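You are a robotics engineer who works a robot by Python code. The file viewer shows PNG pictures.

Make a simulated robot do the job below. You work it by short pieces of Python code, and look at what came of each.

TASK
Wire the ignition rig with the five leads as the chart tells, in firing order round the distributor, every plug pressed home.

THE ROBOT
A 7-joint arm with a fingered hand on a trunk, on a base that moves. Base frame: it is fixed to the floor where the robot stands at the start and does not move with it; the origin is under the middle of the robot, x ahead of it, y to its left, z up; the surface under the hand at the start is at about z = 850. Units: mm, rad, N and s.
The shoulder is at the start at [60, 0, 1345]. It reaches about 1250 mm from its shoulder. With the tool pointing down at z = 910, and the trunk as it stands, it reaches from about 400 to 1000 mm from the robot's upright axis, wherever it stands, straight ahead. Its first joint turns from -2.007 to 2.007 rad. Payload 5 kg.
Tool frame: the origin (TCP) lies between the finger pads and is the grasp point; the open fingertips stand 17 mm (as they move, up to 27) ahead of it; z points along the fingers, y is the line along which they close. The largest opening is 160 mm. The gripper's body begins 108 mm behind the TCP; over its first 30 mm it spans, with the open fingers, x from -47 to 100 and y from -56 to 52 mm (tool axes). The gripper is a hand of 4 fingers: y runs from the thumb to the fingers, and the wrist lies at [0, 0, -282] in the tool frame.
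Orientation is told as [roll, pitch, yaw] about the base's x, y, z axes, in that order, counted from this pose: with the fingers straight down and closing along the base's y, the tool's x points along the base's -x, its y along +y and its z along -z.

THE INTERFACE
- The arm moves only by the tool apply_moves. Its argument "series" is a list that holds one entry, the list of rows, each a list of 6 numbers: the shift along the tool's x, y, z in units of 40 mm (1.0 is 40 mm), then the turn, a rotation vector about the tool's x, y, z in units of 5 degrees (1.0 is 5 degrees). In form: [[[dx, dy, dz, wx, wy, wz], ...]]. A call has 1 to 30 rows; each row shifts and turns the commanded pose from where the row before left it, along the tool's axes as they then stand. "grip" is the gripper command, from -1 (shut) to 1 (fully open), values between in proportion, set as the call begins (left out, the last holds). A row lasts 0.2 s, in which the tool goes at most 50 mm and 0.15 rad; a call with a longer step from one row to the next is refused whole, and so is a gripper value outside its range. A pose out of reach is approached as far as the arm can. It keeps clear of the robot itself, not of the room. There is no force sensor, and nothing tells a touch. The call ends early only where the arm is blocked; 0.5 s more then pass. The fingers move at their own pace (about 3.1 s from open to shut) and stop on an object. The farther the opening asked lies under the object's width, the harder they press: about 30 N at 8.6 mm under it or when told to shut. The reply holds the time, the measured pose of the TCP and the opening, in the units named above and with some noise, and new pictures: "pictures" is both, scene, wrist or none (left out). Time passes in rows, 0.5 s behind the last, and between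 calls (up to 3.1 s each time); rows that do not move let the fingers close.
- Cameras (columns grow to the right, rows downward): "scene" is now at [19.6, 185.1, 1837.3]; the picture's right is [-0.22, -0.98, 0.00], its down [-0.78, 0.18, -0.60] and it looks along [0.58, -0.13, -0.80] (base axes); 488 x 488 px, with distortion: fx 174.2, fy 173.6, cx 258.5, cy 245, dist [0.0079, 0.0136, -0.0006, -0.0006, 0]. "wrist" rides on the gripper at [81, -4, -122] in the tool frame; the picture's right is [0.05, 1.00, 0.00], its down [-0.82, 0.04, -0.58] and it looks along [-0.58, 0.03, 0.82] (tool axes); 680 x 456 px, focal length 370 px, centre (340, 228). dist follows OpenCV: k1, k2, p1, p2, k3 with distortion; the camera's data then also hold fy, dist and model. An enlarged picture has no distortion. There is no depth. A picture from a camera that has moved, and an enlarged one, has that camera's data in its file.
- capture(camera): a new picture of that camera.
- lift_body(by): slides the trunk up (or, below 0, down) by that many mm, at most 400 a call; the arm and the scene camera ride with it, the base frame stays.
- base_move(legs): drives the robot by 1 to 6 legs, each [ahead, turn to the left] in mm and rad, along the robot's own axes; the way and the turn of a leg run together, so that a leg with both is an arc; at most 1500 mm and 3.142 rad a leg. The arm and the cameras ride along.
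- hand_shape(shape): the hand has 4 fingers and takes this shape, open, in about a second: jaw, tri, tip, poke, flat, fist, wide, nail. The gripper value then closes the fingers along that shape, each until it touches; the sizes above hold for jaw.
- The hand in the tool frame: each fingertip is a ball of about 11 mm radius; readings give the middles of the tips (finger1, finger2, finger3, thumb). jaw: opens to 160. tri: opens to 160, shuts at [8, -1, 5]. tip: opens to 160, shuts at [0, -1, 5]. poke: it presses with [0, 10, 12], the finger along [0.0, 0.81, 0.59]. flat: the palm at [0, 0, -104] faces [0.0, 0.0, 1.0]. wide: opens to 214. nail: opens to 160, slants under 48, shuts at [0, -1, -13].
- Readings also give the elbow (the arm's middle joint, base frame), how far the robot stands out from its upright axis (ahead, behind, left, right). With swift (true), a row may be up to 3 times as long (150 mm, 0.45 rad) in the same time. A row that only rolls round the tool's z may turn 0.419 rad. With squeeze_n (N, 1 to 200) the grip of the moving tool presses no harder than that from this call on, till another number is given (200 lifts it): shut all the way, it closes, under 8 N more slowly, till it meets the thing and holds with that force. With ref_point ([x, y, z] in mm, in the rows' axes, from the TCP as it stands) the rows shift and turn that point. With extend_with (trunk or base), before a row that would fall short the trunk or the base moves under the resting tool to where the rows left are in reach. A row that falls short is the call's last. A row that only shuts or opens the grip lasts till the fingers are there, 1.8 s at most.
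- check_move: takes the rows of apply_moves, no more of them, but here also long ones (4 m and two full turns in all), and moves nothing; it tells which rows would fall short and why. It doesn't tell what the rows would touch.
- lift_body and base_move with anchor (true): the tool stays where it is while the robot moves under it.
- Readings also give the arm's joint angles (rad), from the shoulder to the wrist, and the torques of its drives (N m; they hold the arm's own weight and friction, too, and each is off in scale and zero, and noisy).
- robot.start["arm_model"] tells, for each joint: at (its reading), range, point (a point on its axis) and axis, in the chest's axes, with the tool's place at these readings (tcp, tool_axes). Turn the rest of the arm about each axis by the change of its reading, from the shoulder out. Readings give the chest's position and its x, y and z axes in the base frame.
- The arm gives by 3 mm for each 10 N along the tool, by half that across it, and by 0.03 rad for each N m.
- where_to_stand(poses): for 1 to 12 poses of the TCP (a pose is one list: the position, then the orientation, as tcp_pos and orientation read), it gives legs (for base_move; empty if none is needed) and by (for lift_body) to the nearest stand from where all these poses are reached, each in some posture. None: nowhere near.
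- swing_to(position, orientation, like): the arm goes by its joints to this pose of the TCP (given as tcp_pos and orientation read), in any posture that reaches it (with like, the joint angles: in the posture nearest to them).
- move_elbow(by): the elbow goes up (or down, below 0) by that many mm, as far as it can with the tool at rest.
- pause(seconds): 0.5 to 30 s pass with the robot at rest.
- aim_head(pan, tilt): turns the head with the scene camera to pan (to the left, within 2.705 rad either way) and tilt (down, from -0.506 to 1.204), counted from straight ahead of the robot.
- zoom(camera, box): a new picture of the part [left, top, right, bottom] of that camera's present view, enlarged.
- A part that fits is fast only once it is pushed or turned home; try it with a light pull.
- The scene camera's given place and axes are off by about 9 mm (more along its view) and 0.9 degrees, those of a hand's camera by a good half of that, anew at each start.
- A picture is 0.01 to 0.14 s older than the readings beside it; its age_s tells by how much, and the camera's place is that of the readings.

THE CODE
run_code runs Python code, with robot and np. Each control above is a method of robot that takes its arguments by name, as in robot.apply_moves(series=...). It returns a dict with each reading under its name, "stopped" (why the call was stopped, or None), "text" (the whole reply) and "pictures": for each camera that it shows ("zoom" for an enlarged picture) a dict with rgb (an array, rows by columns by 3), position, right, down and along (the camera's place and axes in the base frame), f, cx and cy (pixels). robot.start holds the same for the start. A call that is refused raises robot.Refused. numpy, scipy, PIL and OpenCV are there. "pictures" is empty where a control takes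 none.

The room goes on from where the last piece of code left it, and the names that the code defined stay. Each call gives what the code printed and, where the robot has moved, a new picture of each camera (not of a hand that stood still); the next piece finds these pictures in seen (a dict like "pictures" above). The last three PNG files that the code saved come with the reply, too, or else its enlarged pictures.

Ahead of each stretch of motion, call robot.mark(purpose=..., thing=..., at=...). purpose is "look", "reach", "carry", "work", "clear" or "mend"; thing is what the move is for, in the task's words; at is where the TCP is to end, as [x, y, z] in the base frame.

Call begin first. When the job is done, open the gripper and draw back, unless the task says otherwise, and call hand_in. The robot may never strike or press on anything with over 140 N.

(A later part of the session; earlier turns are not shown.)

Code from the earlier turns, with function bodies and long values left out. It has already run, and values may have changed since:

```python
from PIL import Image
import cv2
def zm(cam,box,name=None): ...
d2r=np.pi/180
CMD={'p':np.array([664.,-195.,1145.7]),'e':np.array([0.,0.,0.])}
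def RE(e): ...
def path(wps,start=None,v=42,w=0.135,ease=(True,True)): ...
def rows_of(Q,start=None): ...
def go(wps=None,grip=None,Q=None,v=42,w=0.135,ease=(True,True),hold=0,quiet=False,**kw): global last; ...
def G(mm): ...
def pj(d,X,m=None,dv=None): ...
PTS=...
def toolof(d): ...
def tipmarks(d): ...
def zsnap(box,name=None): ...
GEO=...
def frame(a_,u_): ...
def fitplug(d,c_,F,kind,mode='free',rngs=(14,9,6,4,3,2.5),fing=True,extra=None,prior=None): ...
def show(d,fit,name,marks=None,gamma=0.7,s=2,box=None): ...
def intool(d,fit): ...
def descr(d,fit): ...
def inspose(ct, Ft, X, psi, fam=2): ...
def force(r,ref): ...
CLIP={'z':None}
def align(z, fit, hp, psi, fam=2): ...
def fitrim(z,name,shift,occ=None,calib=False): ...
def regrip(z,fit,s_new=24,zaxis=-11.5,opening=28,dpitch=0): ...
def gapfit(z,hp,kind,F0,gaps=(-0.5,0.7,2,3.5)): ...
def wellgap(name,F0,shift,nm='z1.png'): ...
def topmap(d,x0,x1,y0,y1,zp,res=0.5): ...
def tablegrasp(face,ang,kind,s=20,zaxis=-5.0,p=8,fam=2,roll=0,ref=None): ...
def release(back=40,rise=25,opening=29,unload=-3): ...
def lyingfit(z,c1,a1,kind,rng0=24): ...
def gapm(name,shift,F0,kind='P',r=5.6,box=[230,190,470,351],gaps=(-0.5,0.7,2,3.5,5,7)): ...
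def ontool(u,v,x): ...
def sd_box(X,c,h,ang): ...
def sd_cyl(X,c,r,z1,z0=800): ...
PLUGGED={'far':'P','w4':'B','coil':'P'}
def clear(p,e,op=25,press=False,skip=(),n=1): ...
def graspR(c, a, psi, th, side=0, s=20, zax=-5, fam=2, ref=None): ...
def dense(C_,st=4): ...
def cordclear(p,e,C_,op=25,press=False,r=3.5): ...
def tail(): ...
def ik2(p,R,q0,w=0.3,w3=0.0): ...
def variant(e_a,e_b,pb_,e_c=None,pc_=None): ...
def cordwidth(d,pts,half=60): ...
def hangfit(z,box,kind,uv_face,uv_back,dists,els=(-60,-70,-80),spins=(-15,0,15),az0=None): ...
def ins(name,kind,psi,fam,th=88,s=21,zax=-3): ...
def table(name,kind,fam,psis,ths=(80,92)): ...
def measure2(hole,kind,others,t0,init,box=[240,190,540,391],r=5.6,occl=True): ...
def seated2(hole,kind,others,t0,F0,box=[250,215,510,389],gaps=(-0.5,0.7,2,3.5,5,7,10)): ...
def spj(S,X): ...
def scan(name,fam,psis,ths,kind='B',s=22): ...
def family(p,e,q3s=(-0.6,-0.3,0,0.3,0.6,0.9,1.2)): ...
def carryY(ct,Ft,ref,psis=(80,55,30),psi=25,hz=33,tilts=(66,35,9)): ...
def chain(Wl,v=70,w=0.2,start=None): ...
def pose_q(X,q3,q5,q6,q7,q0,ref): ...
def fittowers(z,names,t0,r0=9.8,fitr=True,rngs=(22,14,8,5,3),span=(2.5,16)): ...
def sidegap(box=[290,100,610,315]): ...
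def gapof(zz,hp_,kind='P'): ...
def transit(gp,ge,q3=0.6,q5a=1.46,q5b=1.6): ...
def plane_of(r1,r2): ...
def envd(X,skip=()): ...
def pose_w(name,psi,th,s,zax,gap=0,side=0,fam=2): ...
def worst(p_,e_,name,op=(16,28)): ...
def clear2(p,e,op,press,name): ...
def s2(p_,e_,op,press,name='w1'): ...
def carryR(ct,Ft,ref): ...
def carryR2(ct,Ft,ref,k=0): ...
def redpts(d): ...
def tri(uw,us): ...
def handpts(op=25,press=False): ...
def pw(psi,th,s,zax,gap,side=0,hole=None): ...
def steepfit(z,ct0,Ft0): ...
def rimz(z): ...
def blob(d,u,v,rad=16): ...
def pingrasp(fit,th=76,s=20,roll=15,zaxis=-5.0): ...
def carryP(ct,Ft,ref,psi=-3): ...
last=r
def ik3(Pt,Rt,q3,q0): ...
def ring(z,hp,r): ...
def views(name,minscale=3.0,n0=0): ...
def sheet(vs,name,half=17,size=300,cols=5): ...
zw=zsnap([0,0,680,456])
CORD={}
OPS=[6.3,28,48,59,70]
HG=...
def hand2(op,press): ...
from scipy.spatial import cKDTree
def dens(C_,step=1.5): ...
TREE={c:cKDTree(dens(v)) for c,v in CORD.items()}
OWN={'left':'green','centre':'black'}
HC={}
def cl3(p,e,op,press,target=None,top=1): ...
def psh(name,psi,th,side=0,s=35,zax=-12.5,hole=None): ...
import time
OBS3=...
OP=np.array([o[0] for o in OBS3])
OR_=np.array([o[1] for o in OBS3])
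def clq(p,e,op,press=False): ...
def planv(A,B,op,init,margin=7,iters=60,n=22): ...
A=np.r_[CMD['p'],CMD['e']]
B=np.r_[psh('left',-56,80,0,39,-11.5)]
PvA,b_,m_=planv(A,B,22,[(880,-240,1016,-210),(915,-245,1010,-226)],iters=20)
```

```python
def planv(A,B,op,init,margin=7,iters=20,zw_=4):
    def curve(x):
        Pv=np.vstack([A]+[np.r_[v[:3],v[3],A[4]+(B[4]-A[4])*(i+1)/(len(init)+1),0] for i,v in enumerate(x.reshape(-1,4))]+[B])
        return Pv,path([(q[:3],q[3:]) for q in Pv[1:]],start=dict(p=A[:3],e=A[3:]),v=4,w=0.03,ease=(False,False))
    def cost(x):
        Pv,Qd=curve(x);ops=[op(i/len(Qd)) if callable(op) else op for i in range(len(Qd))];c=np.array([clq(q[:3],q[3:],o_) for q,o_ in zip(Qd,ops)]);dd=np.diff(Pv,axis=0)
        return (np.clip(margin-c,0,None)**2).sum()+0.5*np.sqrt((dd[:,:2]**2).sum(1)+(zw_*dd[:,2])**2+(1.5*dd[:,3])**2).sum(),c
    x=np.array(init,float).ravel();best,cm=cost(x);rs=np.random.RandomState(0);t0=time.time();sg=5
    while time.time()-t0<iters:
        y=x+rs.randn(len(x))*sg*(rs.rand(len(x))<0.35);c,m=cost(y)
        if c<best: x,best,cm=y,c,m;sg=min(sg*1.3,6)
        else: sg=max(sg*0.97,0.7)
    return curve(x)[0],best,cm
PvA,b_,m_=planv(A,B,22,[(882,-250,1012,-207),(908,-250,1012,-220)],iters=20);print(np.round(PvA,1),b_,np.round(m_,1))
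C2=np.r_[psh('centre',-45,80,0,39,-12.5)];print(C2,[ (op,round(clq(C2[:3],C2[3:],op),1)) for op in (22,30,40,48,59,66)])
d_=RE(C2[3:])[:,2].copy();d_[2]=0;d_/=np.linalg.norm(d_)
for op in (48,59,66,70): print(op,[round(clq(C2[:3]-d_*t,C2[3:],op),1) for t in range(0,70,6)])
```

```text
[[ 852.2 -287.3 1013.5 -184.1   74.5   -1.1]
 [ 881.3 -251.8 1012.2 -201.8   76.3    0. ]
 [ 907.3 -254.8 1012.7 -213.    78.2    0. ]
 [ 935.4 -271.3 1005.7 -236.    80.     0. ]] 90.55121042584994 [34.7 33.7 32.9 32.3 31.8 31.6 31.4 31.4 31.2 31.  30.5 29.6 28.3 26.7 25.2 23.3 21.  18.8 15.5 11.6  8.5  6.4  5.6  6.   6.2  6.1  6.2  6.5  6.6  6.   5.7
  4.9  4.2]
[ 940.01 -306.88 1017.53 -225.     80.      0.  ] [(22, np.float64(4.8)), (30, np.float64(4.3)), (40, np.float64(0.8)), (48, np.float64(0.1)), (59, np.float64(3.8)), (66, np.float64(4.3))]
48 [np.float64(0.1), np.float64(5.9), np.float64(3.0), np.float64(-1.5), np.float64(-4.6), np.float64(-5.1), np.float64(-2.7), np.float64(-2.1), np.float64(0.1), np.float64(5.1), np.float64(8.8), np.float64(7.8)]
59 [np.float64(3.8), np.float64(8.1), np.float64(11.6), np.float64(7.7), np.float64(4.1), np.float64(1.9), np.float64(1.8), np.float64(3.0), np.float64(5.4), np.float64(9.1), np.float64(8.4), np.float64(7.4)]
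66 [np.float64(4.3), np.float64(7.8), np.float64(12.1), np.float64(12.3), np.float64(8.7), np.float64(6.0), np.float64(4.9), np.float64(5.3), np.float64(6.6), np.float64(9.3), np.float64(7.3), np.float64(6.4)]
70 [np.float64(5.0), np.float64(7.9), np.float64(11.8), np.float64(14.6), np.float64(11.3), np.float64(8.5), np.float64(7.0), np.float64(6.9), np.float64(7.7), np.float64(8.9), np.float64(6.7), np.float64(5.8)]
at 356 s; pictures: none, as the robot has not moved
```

```python
off=toolof(zw)[0]-CMD['p'];sh=np.array([1.,2,0]);print(off)
W=[(q[:3]+sh-off*0.5,q[3:]) for q in PvA[1:]]
Qm=path(W,v=13,w=0.11);print(len(Qm));t_=robot.check_move(series=[rows_of(Qm)])['text'];print(t_)
print([round(clq(q[:3]-sh+off*0.5,q[3:],max(22,59-10*k)),1) for k,q in enumerate(Qm)])
if 'every row' in t_:
    robot.mark(purpose='mend',thing='green pin stands 1.3 mm proud, press it home again',at=[float(x) for x in W[-1][0]])
    r=go(Q=Qm,grip=G(22))
    z=zsnap([235,190,475,351]);p,R=toolof(z);show(z,None,'z1.png',marks=tipmarks(z),s=1.5)
    zs=zm('scene',[262,190,312,240],'s1.png')
```

```text
[-0.53  0.35  1.24]
12
every row is in reach
fingertips at the last pose, as now bent (base frame): [[836.0, -332.0, 1038.0], [901.0, -290.0, 1007.0], [823.0, -323.0, 979.0], [971.0, -241.0, 1006.0]]
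[np.float64(37.8), np.float64(34.3), np.float64(30.5), np.float64(30.0), np.float64(29.2), np.float64(24.3), np.float64(16.6), np.float64(6.1), np.float64(5.8), np.float64(6.5), np.float64(5.1), np.float64(4.2)]
rows 12 t 358.4 tcp [937.7, -267.5, 1007.0] err [1.05 1.98 1.91] rot [-0.12  0.2   0.07] w 22.2 
 q [0.747, 1.77, 1.206, 1.44, 0.063, -1.658, 0.401] tq [-0.06, -49.3, 12.73, 0.21, -1.54, -1.2, -0.27] 
 tips [-0.2, 21.6, -12.4] [0.6, -24.3, -13.2] chest [0.4, -0.4, 1346.9]
at 358 s; pictures: scene, wrist, z1.png, s1.png
```

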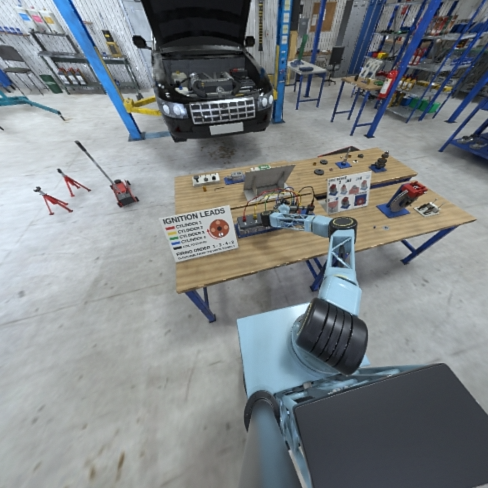

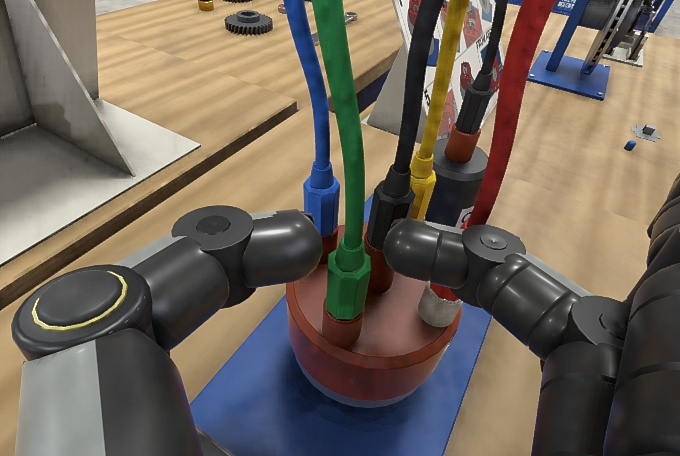

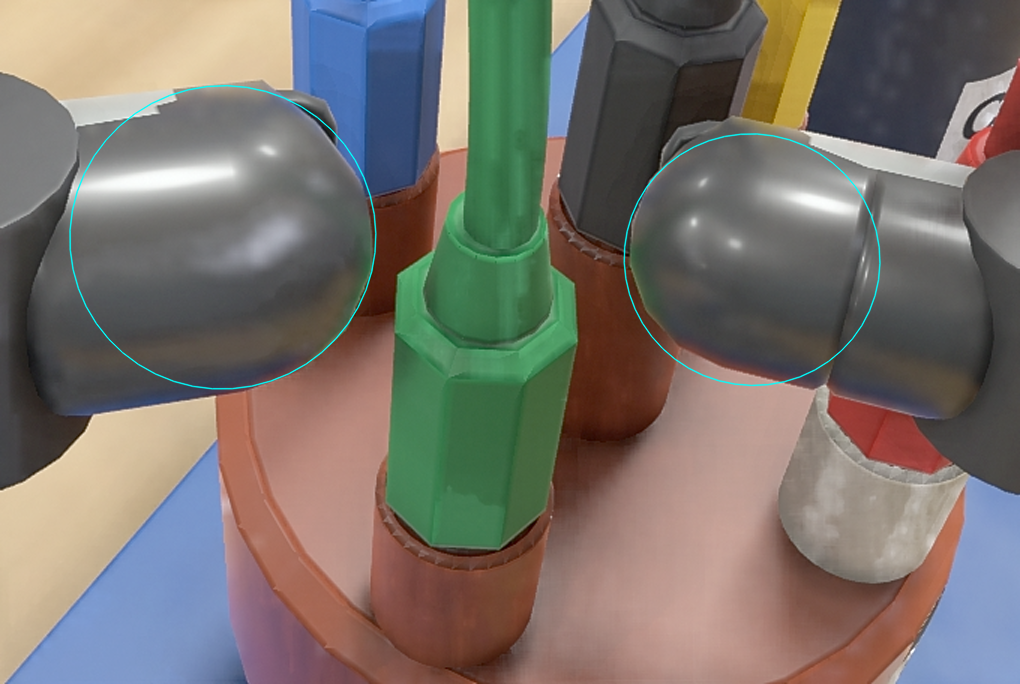

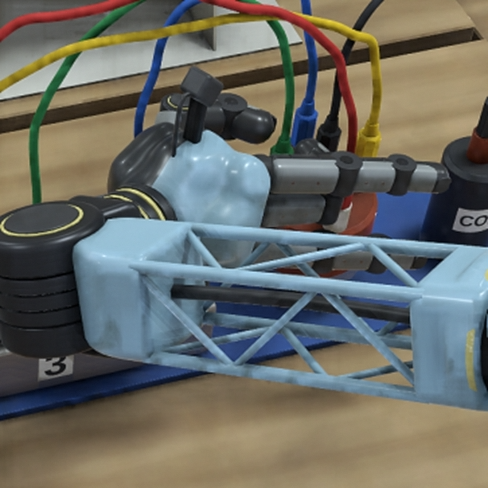

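```python
def seatfit(z,name,kind='P'):
    best=None;hp=np.array(PTS[name])+[1.5,2.5,0];CLIP['z']=hp[2]-1
    try:
        for sp in (0,11,22,34):
            for dx,dy in ((0,0),(1.5,1),(-1.5,-1)):
                try: f_=fitplug(z,hp+[dx,dy,0.6],frame(np.array([0,0,-1.]),np.array([np.cos(sp*d2r),np.sin(sp*d2r),0])),kind,rngs=(14,9,6,4,3,2.5))
                except Exception: continue
                s_=float((f_['w']*(np.abs(f_['r'])<1.0)).sum())
                if best is None or s_>best[0]:best=(s_,f_)
    finally: CLIP['z']=None
    return best[1]
f1=seatfit(z,'left');descr(z,f1);print(f1['c'],f1['c']-PTS['left'],f1['F'][:,2]);ct,Ft=intool(z,f1);print('neck in tool',ct-35*Ft[:,2]);show(z,f1,'z1.png',s=1.5)
zG0=zsnap([288,275,402,351])
```

```text
in tool: face [-36.87  -1.05  -5.04] tip [-52.65  -1.11  -2.37] theta 80.4 side -0.2 rms 0.15 sd [0.08 0.13 0.26 0.2  0.12 0.35]
[ 930.99 -257.69  971.33] [0.85 3.51 2.62] [-0.    0.01 -1.  ]
neck in tool [ -2.36  -0.92 -10.87]
at 358 s; pictures: z1.png
```

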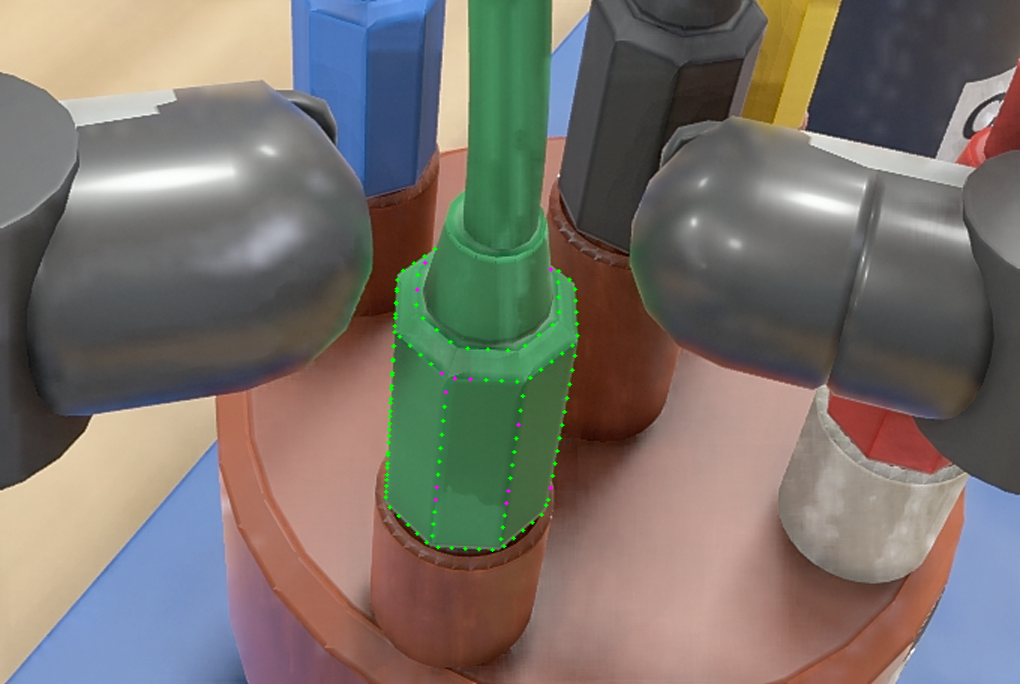

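```python
ref=last;P=CMD['p'].copy();E=CMD['e'].copy();hd=RE(E)[:,2].copy();hd[2]=0;hd/=np.linalg.norm(hd);Pc=P+1.2*hd
Qi=[np.r_[Pc,E]]*2+[np.r_[Pc+[0,0,-d],E] for d in (1.5,4,7,10,12.5)]
r=go(Q=np.array(Qi),grip=G(8));print('force',force(r,ref))
z=zsnap([235,190,475,351]);show(z,None,'z1.png',s=1.5);print(toolof(z)[0]-CMD['p'])
zG1=zsnap([288,275,402,351]);Image.fromarray((255*(np.hstack([zG0['rgb'],zG1['rgb']])/255.)**0.55).astype(np.uint8)).save('z2.png')
```

```text
rows 7 t 360.3 tcp [936.8, -269.3, 1000.0] err [-0.53  1.18  7.41] rot [-0.   -0.07 -0.02] w 6.9 
 q [0.744, 1.777, 1.203, 1.424, 0.059, -1.649, 0.412] tq [0.04, -36.28, 8.81, 1.18, 1.24, 1.2, -0.37] 
 tips [-0.7, 12.2, -12.6] [-0.5, -16.6, -15.0] chest [-1.3, -0.4, 1346.3]
force [-3.76 -0.01 14.02]
[0.13 0.93 8.26]
at 360 s; pictures: scene, wrist, z1.png, z2.png
```

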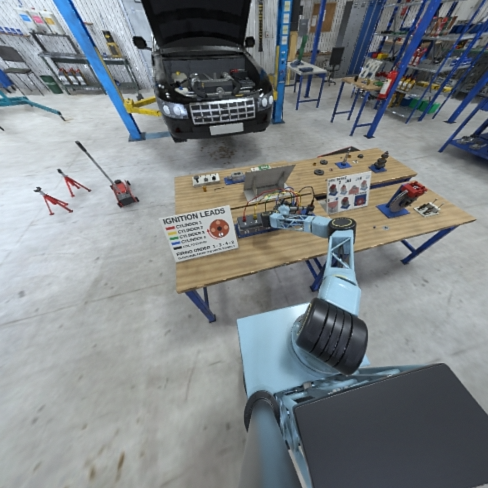

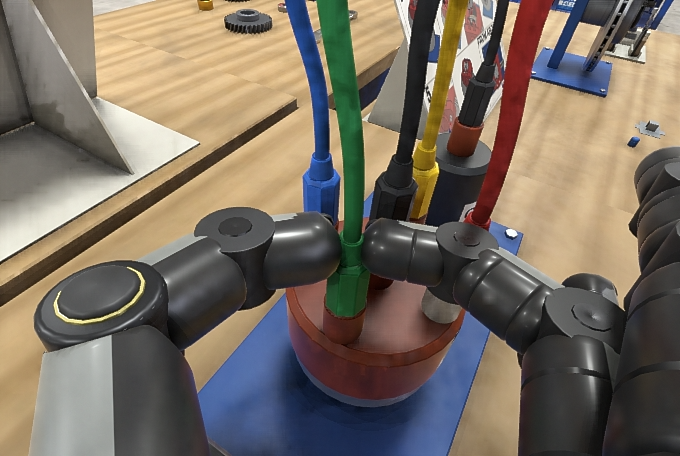

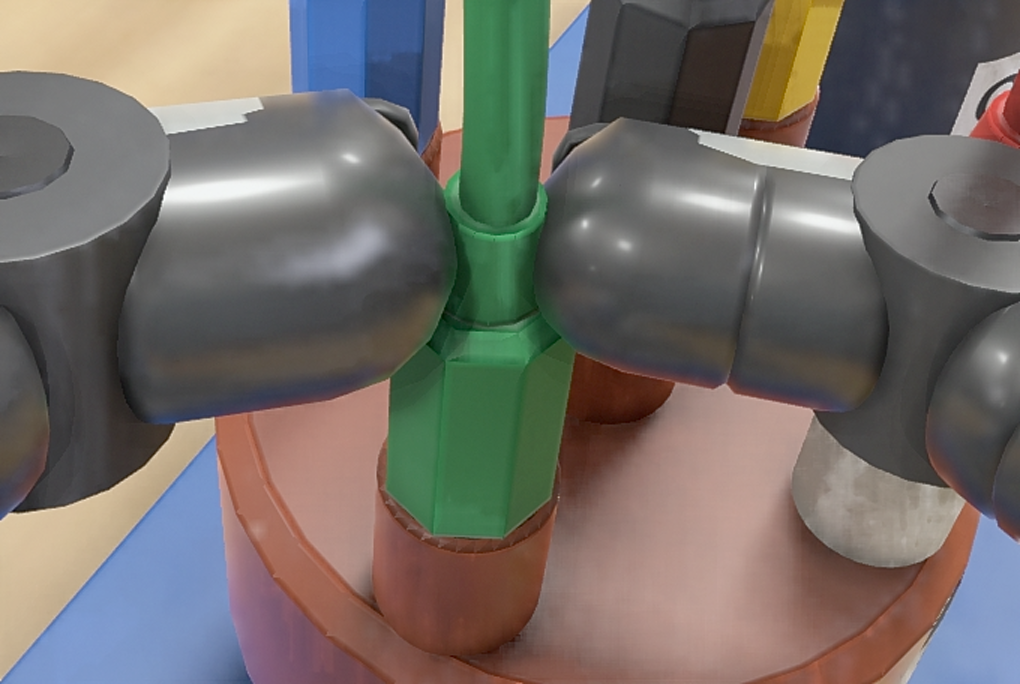

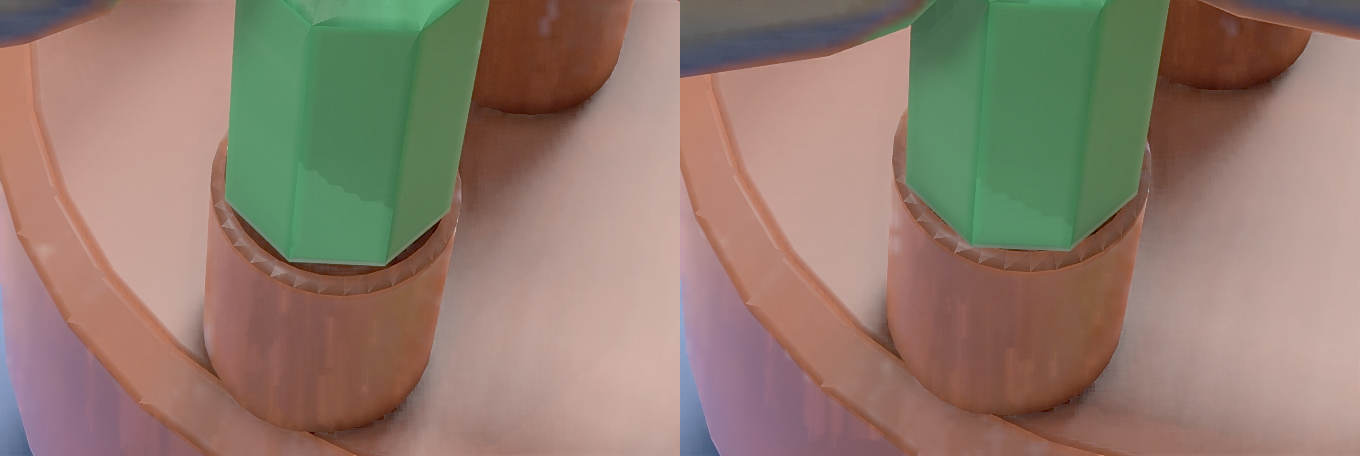

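```python
P=CMD['p'].copy()
r=go(Q=np.array([np.r_[P+[0,0,-1.5],E],np.r_[P+[0,0,-2.8],E]]));print('force',force(r,ref))
zG2=zsnap([288,275,402,351])
r=go(Q=np.array([np.r_[P+[0,0,d],E] for d in (0.5,5.5,10,12.5)]),grip=G(22))
zG3=zsnap([288,275,402,351]);Image.fromarray((255*(np.hstack([zG2['rgb'],zG3['rgb']])/255.)**0.55).astype(np.uint8)).save('z2.png')
z=zsnap([290,150,470,271]);show(z,None,'z1.png',gamma=0.55,s=2)
```

```text
rows 2 t 361.2 tcp [937.3, -268.5, 992.1] err [-0.03  1.98  2.31] rot [ 0.13  0.35 -0.11] w 9.6 
 q [0.744, 1.787, 1.206, 1.421, 0.052, -1.648, 0.405] tq [0.07, -46.2, 11.95, 0.18, -0.65, -0.5, -0.32] 
 tips [0.8, 17.1, -10.3] [-0.4, -18.5, -13.0] chest [0.8, 0.4, 1345.9]
force [-1.49  0.4   4.02]
rows 4 t 362.5 tcp [937.3, -270.8, 1007.2] err [-0.03 -0.32  2.11] rot [-0.11  0.19  0.01] w 22.0 
 q [0.749, 1.77, 1.211, 1.438, 0.061, -1.655, 0.398] tq [-0.75, -48.96, 13.05, 0.19, -1.52, -1.17, -0.32] 
 tips [-0.6, 22.0, -12.7] [0.1, -24.0, -14.4] chest [0.9, 0.3, 1346.2]
at 363 s; pictures: scene, wrist, z2.png, z1.png
```

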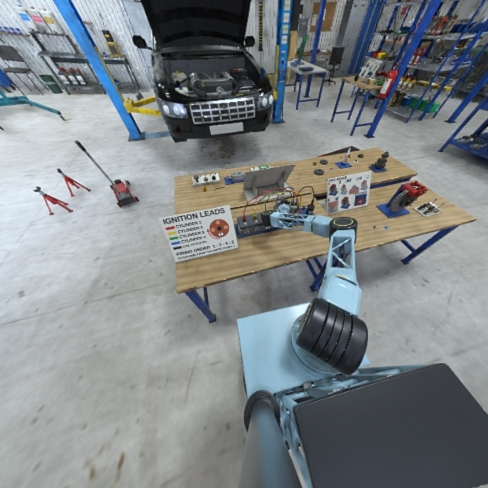

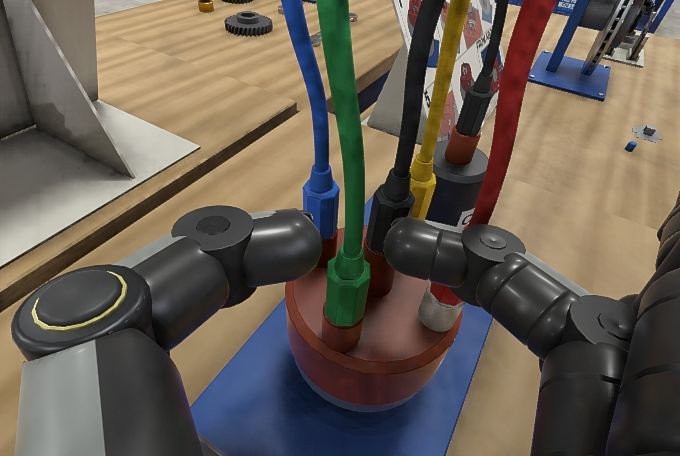

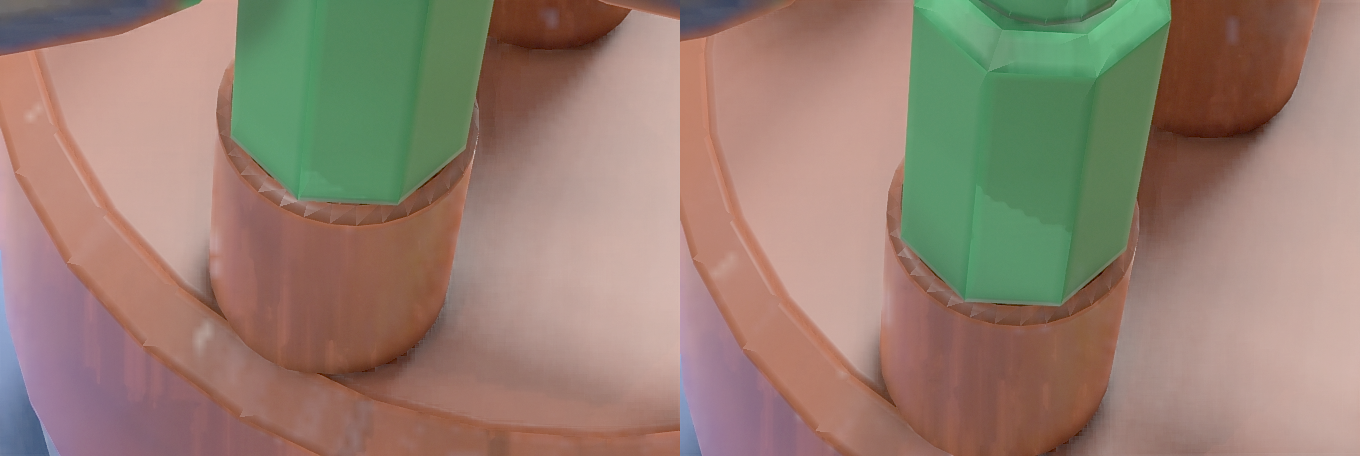

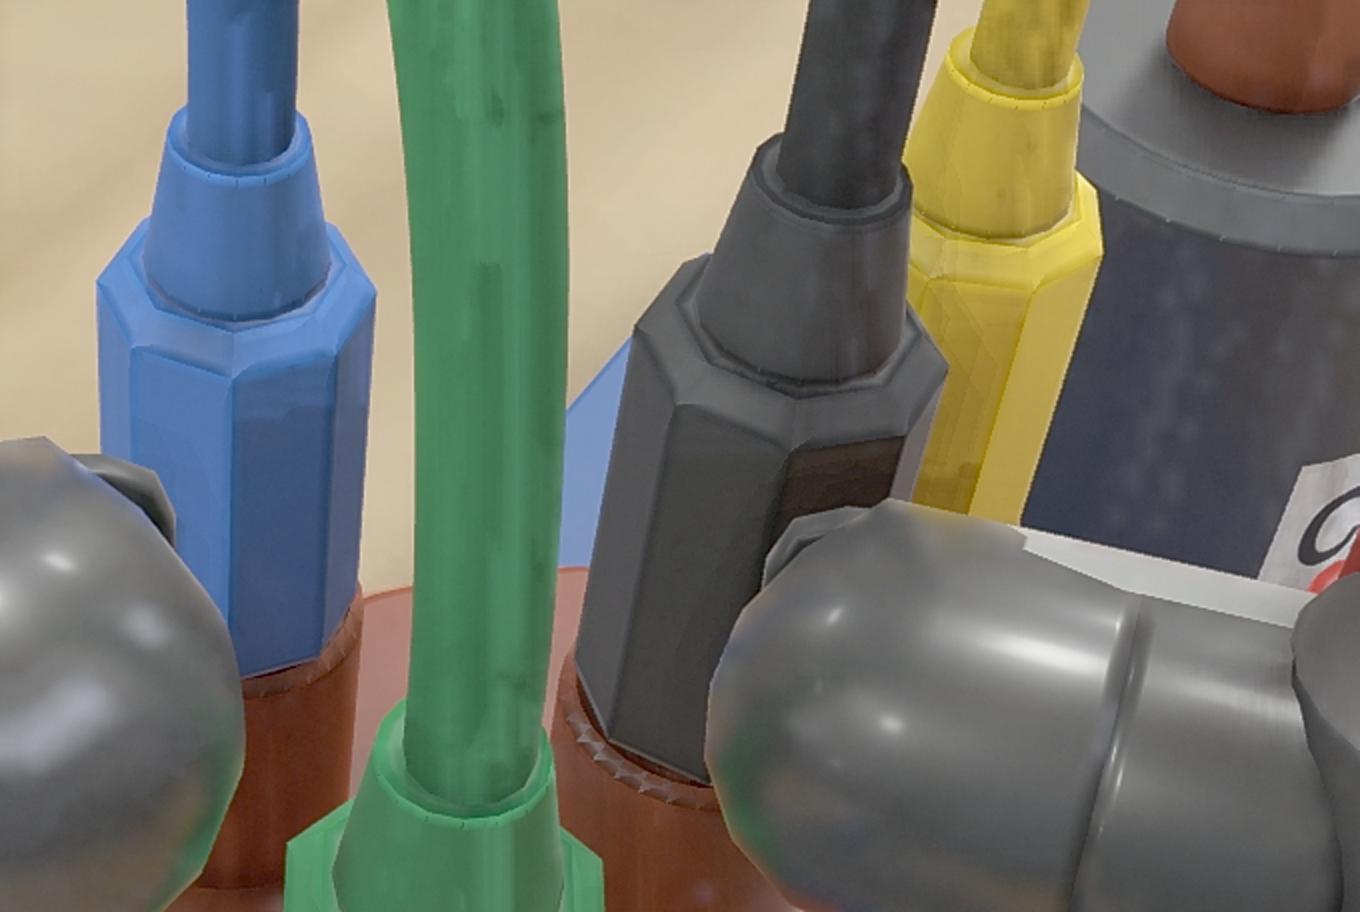

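```python
zw=zsnap([0,0,680,456]);uv=pj(zw,np.array(PTS['near'])+[1,3,2]);zN=zsnap([uv[0]-57,uv[1]-38,uv[0]+57,uv[1]+38]);show(zN,None,'z2.png',gamma=0.55,s=1.3)
p,R=toolof(zw);z=zsnap([235,190,475,351]);f1=seatfit(z,'left');sh=f1['c']-PTS['left'];print('shift',sh,'tool-cmd',p-CMD['p'])
corr=sh-(p-CMD['p']);print('cmd = model +',corr)
A=np.r_[CMD['p']-corr,CMD['e']];D0=np.r_[C2[:3]-d_*63,C2[3:]];print(A,D0,[(op,round(clq(D0[:3],D0[3:],op),1)) for op in (22,32,42,52,60,68)])
PvB,b_,m_=planv(A,D0,22,[(920,-260,1010,-223)],iters=12);print(np.round(PvB,1),np.round(m_,1))
for t in (63,60,56,50,44): print(t,[(op,round(float(clq(C2[:3]-d_*t,C2[3:],op)),1)) for op in (22,32,42,52,60,68)])
for t in (0,3,6,9): print(t,[(op,round(float(clq(C2[:3]-d_*t,C2[3:],op)),1)) for op in (22,32,42,48,52,60,68)])
```

```text
shift [0.67 2.29 1.39] tool-cmd [ 0.1  -0.26  2.17]
cmd = model + [ 0.57  2.54 -0.78]
[ 936.76 -273.02 1005.87 -236.     80.      0.  ] [ 895.46 -262.33 1017.53 -225.     80.      0.  ] [(22, np.float64(15.1)), (32, np.float64(12.5)), (42, np.float64(9.8)), (52, np.float64(8.0)), (60, np.float64(7.6)), (68, np.float64(6.4))]
[[ 936.8 -273.  1005.9 -236.    80.     0. ]
 [ 912.9 -258.2 1016.4 -224.1   80.     0. ]
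 [ 895.5 -262.3 1017.5 -225.    80.     0. ]] [ 3.9  5.5  6.1  6.2  5.6  5.3  5.5  6.   6.4  7.7  9.7 12.3 15.1]
63 [(22, 15.1), (32, 12.5), (42, 9.8), (52, 8.0), (60, 7.6), (68, 6.4)]
60 [(22, 13.1), (32, 11.4), (42, 10.5), (52, 8.7), (60, 8.3), (68, 7.0)]
56 [(22, 9.5), (32, 7.5), (42, 6.5), (52, 6.8), (60, 9.6), (68, 8.3)]
50 [(22, 4.7), (32, 1.8), (42, 0.6), (52, 3.8), (60, 6.6), (68, 7.8)]
44 [(22, 0.9), (32, -3.1), (42, -4.6), (52, 1.8), (60, 3.8), (68, 6.2)]
0 [(22, 4.8), (32, 3.4), (42, 0.4), (48, 0.1), (52, 0.8), (60, 3.8), (68, 4.6)]
3 [(22, 4.3), (32, 5.8), (42, 3.3), (48, 2.9), (52, 2.4), (60, 5.8), (68, 6.1)]
6 [(22, 1.4), (32, 3.3), (42, 6.2), (48, 5.9), (52, 4.5), (60, 8.0), (68, 7.8)]
9 [(22, -1.4), (32, 0.5), (42, 3.5), (48, 5.6), (52, 6.9), (60, 10.4), (68, 9.8)]
at 363 s; pictures: z2.png
```

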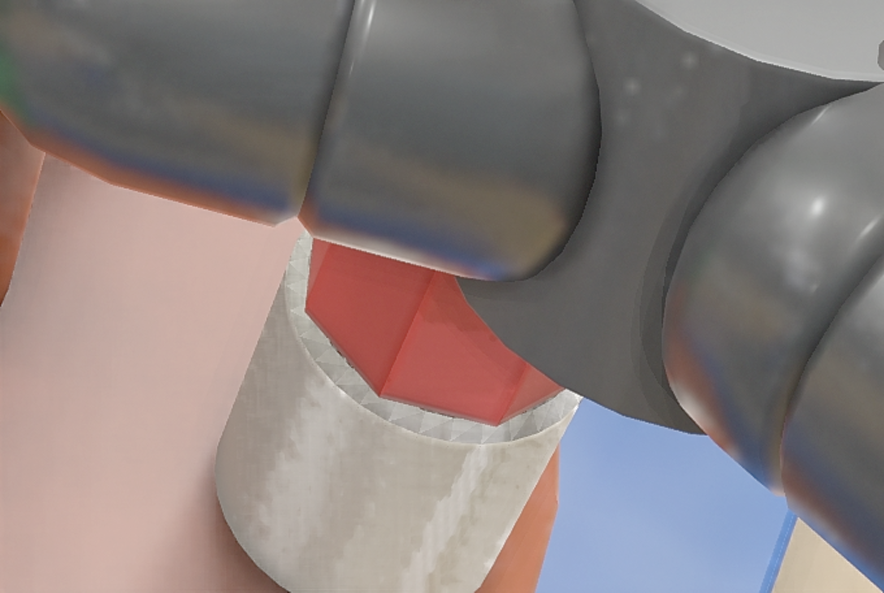

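```python
cc=corr+[0,0,0.5]
Qa=path([(q[:3]+cc,q[3:]) for q in PvB[1:]],v=12,w=0.08)
Qb=np.array([np.r_[C2[:3]-d_*t+cc,C2[3:]] for t in (62,61,59,55,48,38,26,15,7,4)])
t_=robot.check_move(series=[rows_of(np.vstack([Qa,Qb]))])['text'];print(t_)
if 'every row' in t_:
    robot.mark(purpose='mend',thing='black centre pin stands 0.7 mm proud, press it home again',at=[float(x) for x in C2[:3]+cc])
    r=go(Q=Qa)
    z=zsnap([0,0,680,456]);print('tool-cmd',toolof(z)[0]-CMD['p'])
    uv=pj(z,np.array(PTS['left'])+[1,3,2]);show(zsnap([uv[0]-57,uv[1]-38,uv[0]+57,uv[1]+38]),None,'z2.png',gamma=0.55,s=1)
```

```text
every row is in reach
fingertips at the last pose, as now bent (base frame): [[847.0, -383.0, 1050.0], [914.0, -308.0, 1020.0], [837.0, -376.0, 991.0], [945.0, -275.0, 1020.0]]
rows 7 t 364.4 tcp [895.2, -261.0, 1018.8] err [-0.83 -1.21  1.55] rot [-0.11  0.21  0.18] w 22.2 
 q [0.899, 1.717, 1.143, 1.696, -0.019, -1.581, 0.405] tq [-1.26, -45.63, 13.5, 1.11, -1.43, -1.25, -0.38] 
 tips [-0.6, 22.0, -12.7] [0.1, -24.0, -14.4] chest [0.4, 0.2, 1346.8]
tool-cmd [ 1.04 -0.13  2.1 ]
at 364 s; pictures: scene, wrist, z2.png
```

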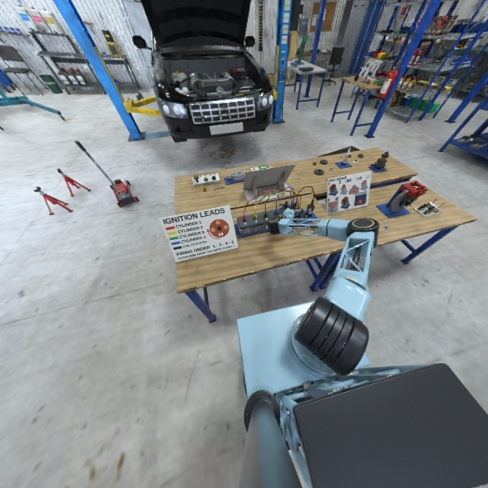

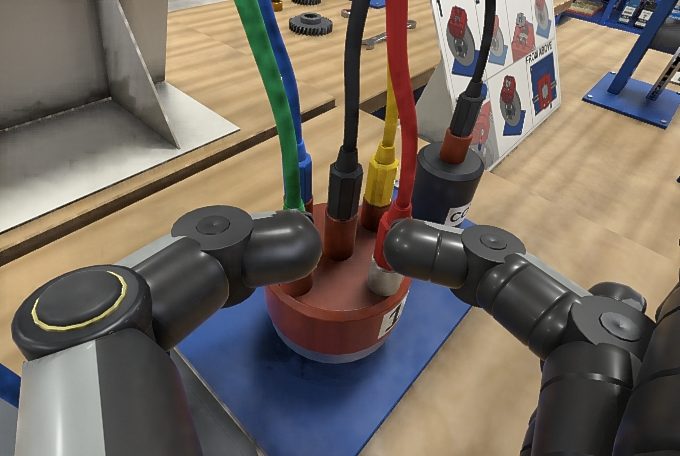

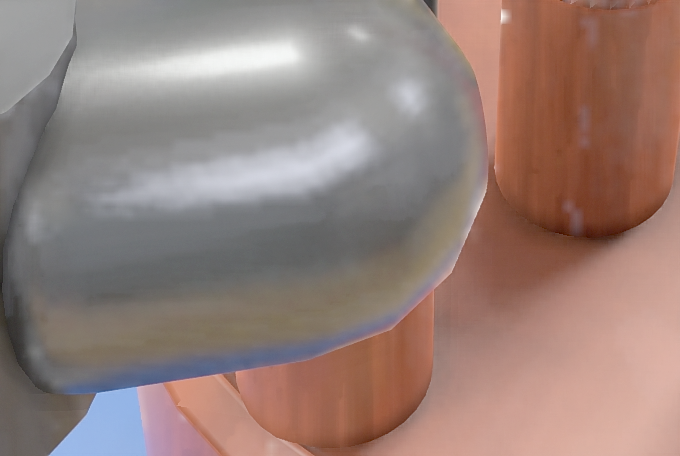

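```python
z=zsnap([270,130,420,231]);p,R=toolof(z);f1=seatfit(z,'centre');descr(z,f1);sh=f1['c']-PTS['centre'];print('shift',sh,f1['F'][:,2]);show(z,f1,'z1.png',gamma=0.5,s=1.5)
zw=zsnap([0,0,680,456]);ims=[]
for n in ('centre','coil','right'):
    uv=pj(zw,np.array(PTS[n])+[1,3,2]);zz=zsnap([uv[0]-57,uv[1]-38,uv[0]+57,uv[1]+38]);a=(255*(zz['rgb'][118:338,200:480]/255.)**0.55).astype(np.uint8);ims.append(cv2.resize(np.ascontiguousarray(a),None,fx=1.8,fy=1.8,interpolation=cv2.INTER_CUBIC))
Image.fromarray(np.hstack(ims)).save('z2.png')
tgt=psh('centre',-45,80,0,38,-12.3,hole=f1['c'])[0]-(p-CMD['p']);print(tgt,C2[:3]+cc)
```

```text
in tool: face [-27.29  -2.23  56.09] tip [-43.14  -2.61  58.26] theta 82.2 side -1.4 rms 0.37 sd [0.15 0.16 0.21 0.22 0.18 0.31]
shift [2.19 3.29 2.  ] [-0.01  0.04 -1.  ]
[ 941.02 -303.32 1016.47] [ 940.58 -304.34 1017.25]
at 364 s; pictures: z1.png, z2.png
```

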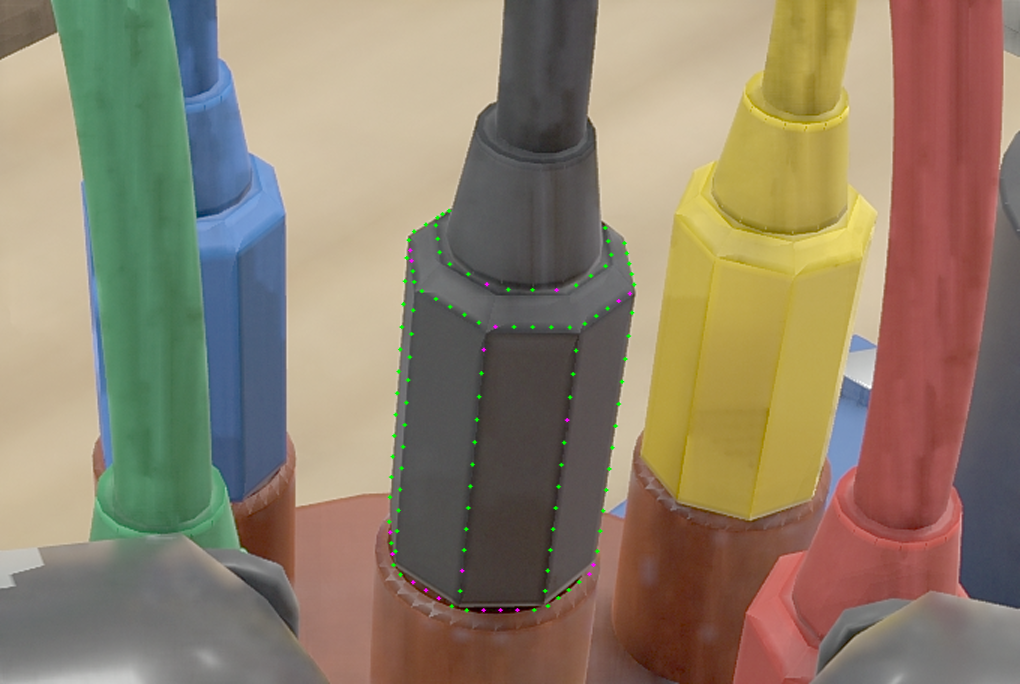

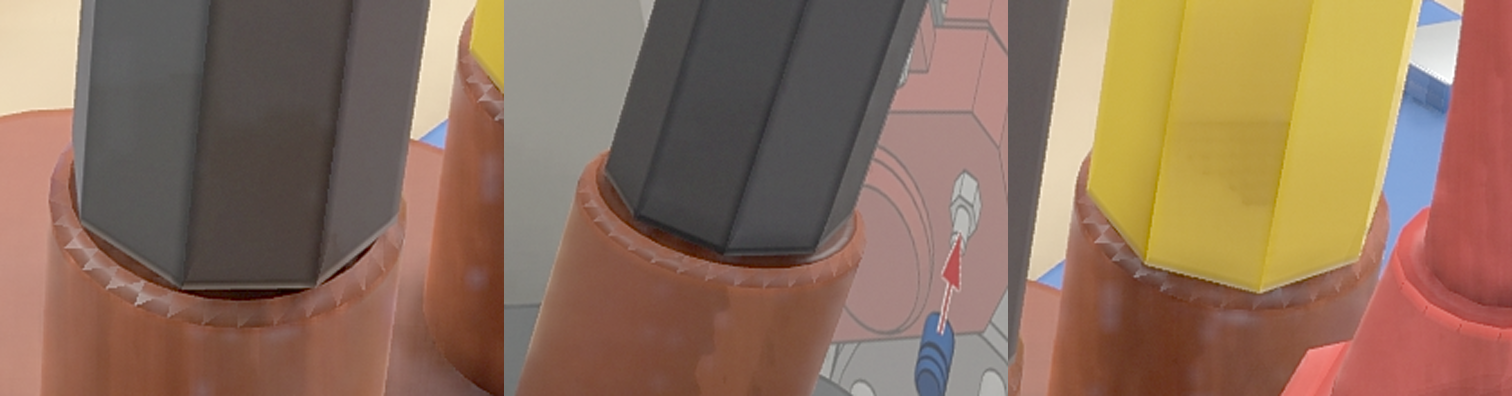

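```python
T_=0.5*(tgt+C2[:3]+cc);Ec=C2[3:]
Qb=np.array([np.r_[T_-d_*t,Ec] for t in (62,61,59,55,48,38,26,15,7,4.5)])
r=go(Q=Qb,grip=G(68))
r=go(Q=np.array([np.r_[T_-d_*t,Ec] for t in (4,3.5,2.5,1,0)]),grip=G(20))
z=zsnap([235,190,475,351]);p,R=toolof(z);f1=seatfit(z,'centre');descr(z,f1);ct,Ft=intool(z,f1);print('neck in tool',ct-35*Ft[:,2],f1['c']-PTS['centre']);show(z,f1,'z1.png',gamma=0.55,s=1.5,marks=tipmarks(z))
zG0=zsnap([288,275,402,351])
```

```text
rows 10 t 366.8 tcp [938.7, -300.9, 1017.6] err [ 1.08 -0.25  0.74] rot [-0.1   0.27  0.07] w 67.3 
 q [0.881, 1.707, 1.148, 1.559, -0.002, -1.457, 0.403] tq [-1.21, -47.24, 13.13, 0.21, -1.48, -1.05, -0.33] 
 tips [0.4, 45.4, 2.9] [0.0, -46.4, 1.0] chest [0.5, 0.2, 1346.8]
rows 5 t 369.5 tcp [940.8, -304.2, 1018.0] err [ 0.   -0.37  1.14] rot [-0.11  0.29  0.13] w 20.2 
 q [0.88, 1.705, 1.148, 1.548, 0.0, -1.447, 0.403] tq [-0.43, -48.74, 13.53, 0.64, -1.31, -1.13, -0.34] 
 tips [0.1, 19.3, -12.6] [-0.7, -22.6, -14.3] chest [0.6, 0.3, 1346.8]
in tool: face [-37.68  -0.85  -4.4 ] tip [-53.45  -1.22  -1.74] theta 80.4 side -1.3 rms 0.54 sd [0.12 0.13 0.31 0.24 0.19 0.48]
neck in tool [ -3.17  -0.03 -10.22] [1.39 1.14 1.64]
at 370 s; pictures: scene, wrist, z1.png
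```

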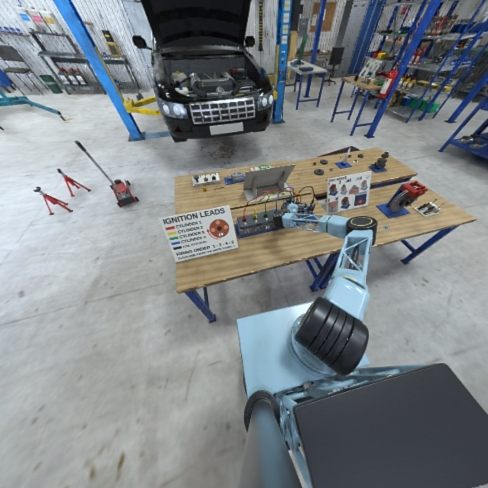

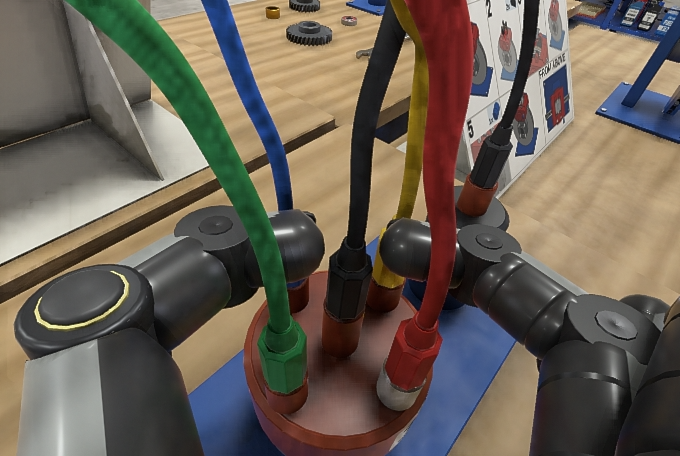

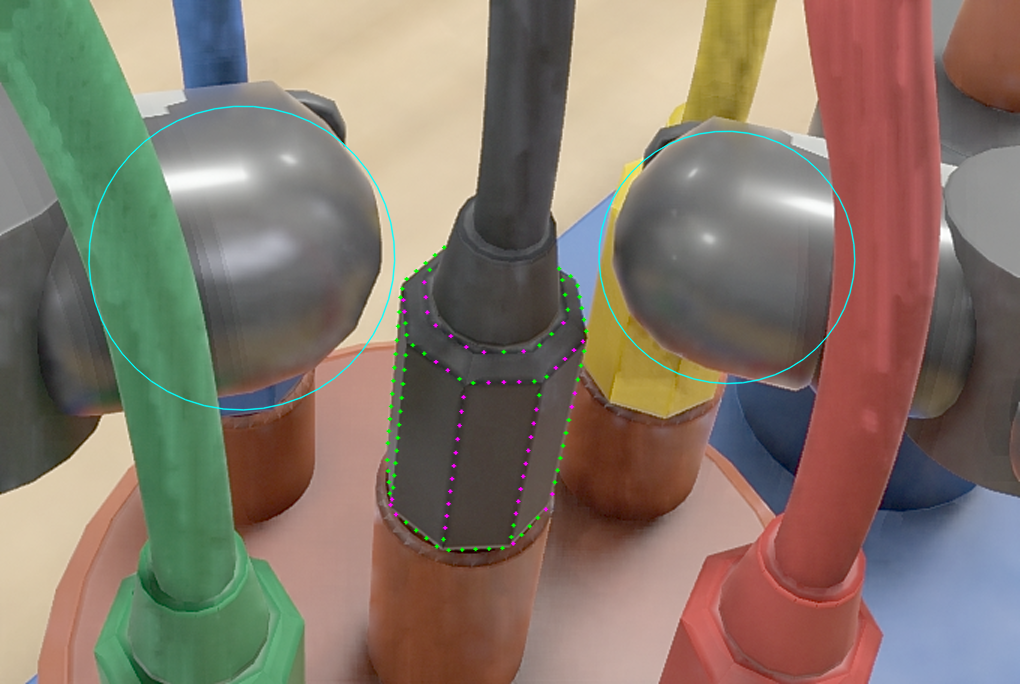

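```python
P=CMD['p'].copy();E=CMD['e'].copy();Pc=P+2.0*d_+1.0*RE(E)[:,1]+[0,0,-1.2]
r=go(Q=np.array([np.r_[Pc,E]]),quiet=True);ref=r
Qi=[np.r_[Pc,E]]*2+[np.r_[Pc+[0,0,-d],E] for d in (1.2,3.5,6.2,8.8,10.8)]
r=go(Q=np.array(Qi),grip=G(2.5));print('force',force(r,ref))
z=zsnap([235,190,475,351]);show(z,None,'z1.png',gamma=0.55,s=1.5);print(toolof(z)[0]-CMD['p'])
zG1=zsnap([288,275,402,351]);Image.fromarray((255*(np.hstack([zG0['rgb'],zG1['rgb']])/255.)**0.55).astype(np.uint8)).save('z2.png')
```

```text
rows 7 t 372.7 tcp [942.9, -306.3, 1014.6] err [ 1.39 -0.35  9.74] rot [0.04 0.07 0.05] w 3.4 
 q [0.88, 1.717, 1.154, 1.536, -0.009, -1.438, 0.401] tq [0.08, -30.37, 5.59, 2.28, 2.36, 1.29, -0.4] 
 tips [0.8, 10.7, -13.2] [0.2, -14.7, -14.6] chest [-0.5, 0.5, 1347.0]
force [ 0.95 -1.78 17.26]
[ 0.62 -0.22  8.54]
at 373 s; pictures: scene, wrist, z1.png, z2.png
```

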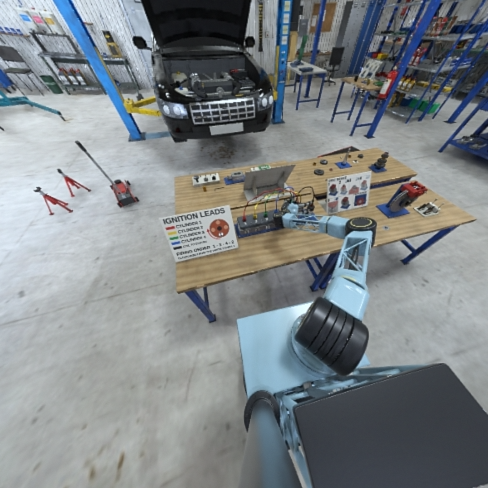

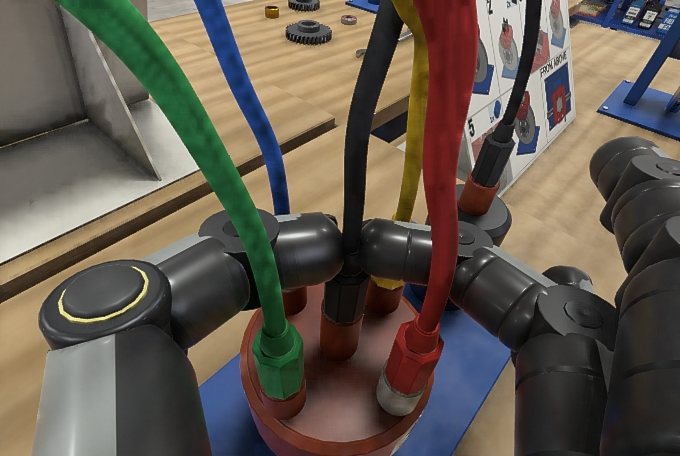

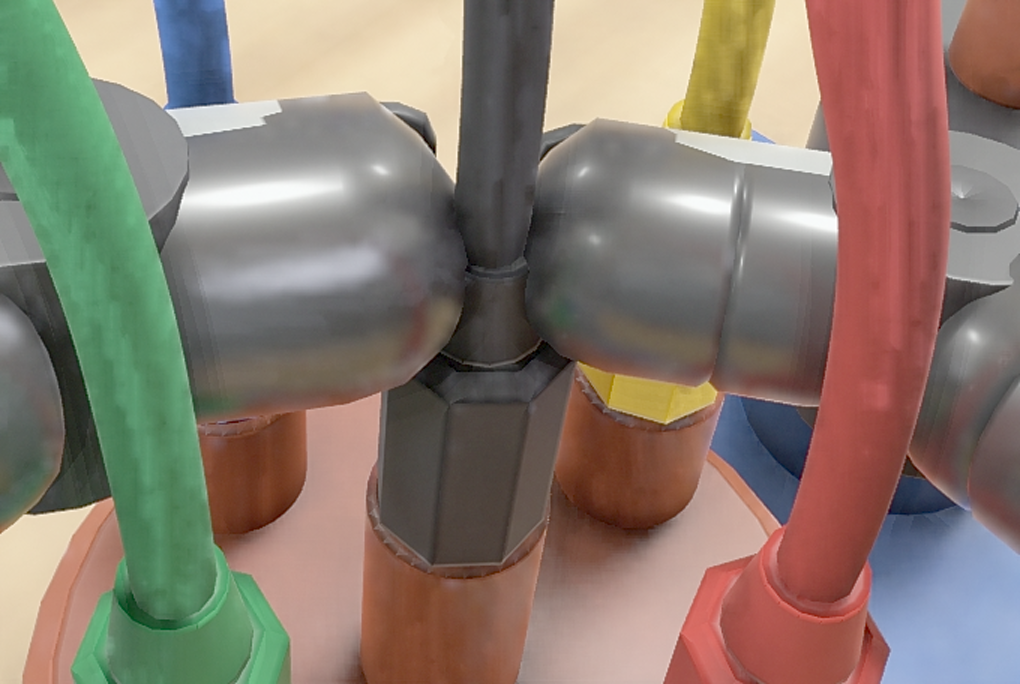

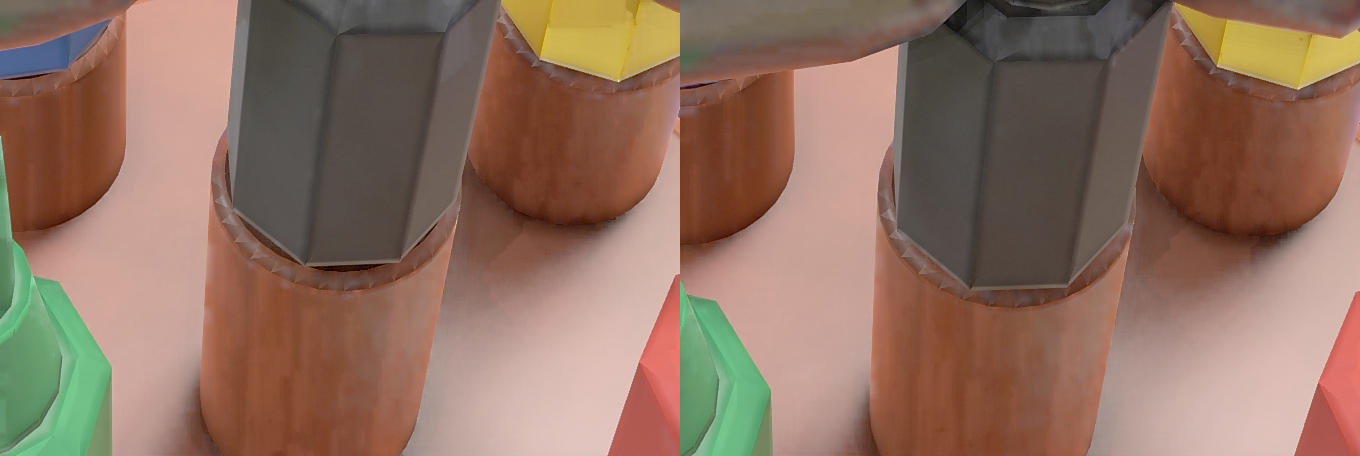

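```python
P=CMD['p'].copy()
r=go(Q=np.array([np.r_[P+[0,0,d],E] for d in (2.5,5.5,6.8)]));print('force',force(r,ref))
robot.mark(purpose='clear',thing='black centre pin, let go and draw back',at=[745.,-215.,1085.])
Tb=T_+1.0*RE(E)[:,1]
Qo=[np.r_[P+[0,0,9.5],E],np.r_[Tb+d_*1,E]]+[np.r_[Tb-d_*t,E] for t in (2,4,6,11,21,34,48,60,68)]
r=go(Q=np.array(Qo),grip=G(68))
zw=zsnap([0,0,680,456]);ims=[]
for n in ('left','centre','near','far','right','coil'):
    uv=pj(zw,np.array(PTS[n])+[1,3,2]);zz=zsnap([uv[0]-57,uv[1]-38,uv[0]+57,uv[1]+38]);a=(255*(zz['rgb'][118:338,200:480]/255.)**0.55).astype(np.uint8);ims.append(cv2.resize(np.ascontiguousarray(a),None,fx=1.8,fy=1.8,interpolation=cv2.INTER_CUBIC))
Image.fromarray(np.vstack([np.hstack(ims[:3]),np.hstack(ims[3:])])).save('z1.png')
```

```text
rows 3 t 373.5 tcp [942.8, -306.8, 1015.7] err [ 1.29 -0.85  4.04] rot [0.06 0.29 0.29] w 3.4 
 q [0.881, 1.712, 1.154, 1.541, -0.003, -1.438, 0.4] tq [-0.23, -43.36, 10.77, 0.61, -0.33, -0.69, -0.42] 
 tips [-0.5, 9.3, -13.2] [0.2, -14.7, -14.6] chest [-0.5, 0.8, 1345.4]
force [ 2.19 -0.82  4.31]
rows 11 t 376.1 tcp [891.7, -256.7, 1019.0] err [-0.31 -0.25  2.14] rot [-0.17  0.19  0.07] w 68.3 
 q [0.901, 1.719, 1.141, 1.709, -0.021, -1.592, 0.405] tq [-0.95, -44.96, 13.24, 0.81, -1.38, -1.2, -0.29] 
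 tips [-0.4, 43.8, 3.3] [0.3, -47.6, 0.8] chest [0.6, 0.1, 1346.8]
at 376 s; pictures: scene, wrist, z1.png
```

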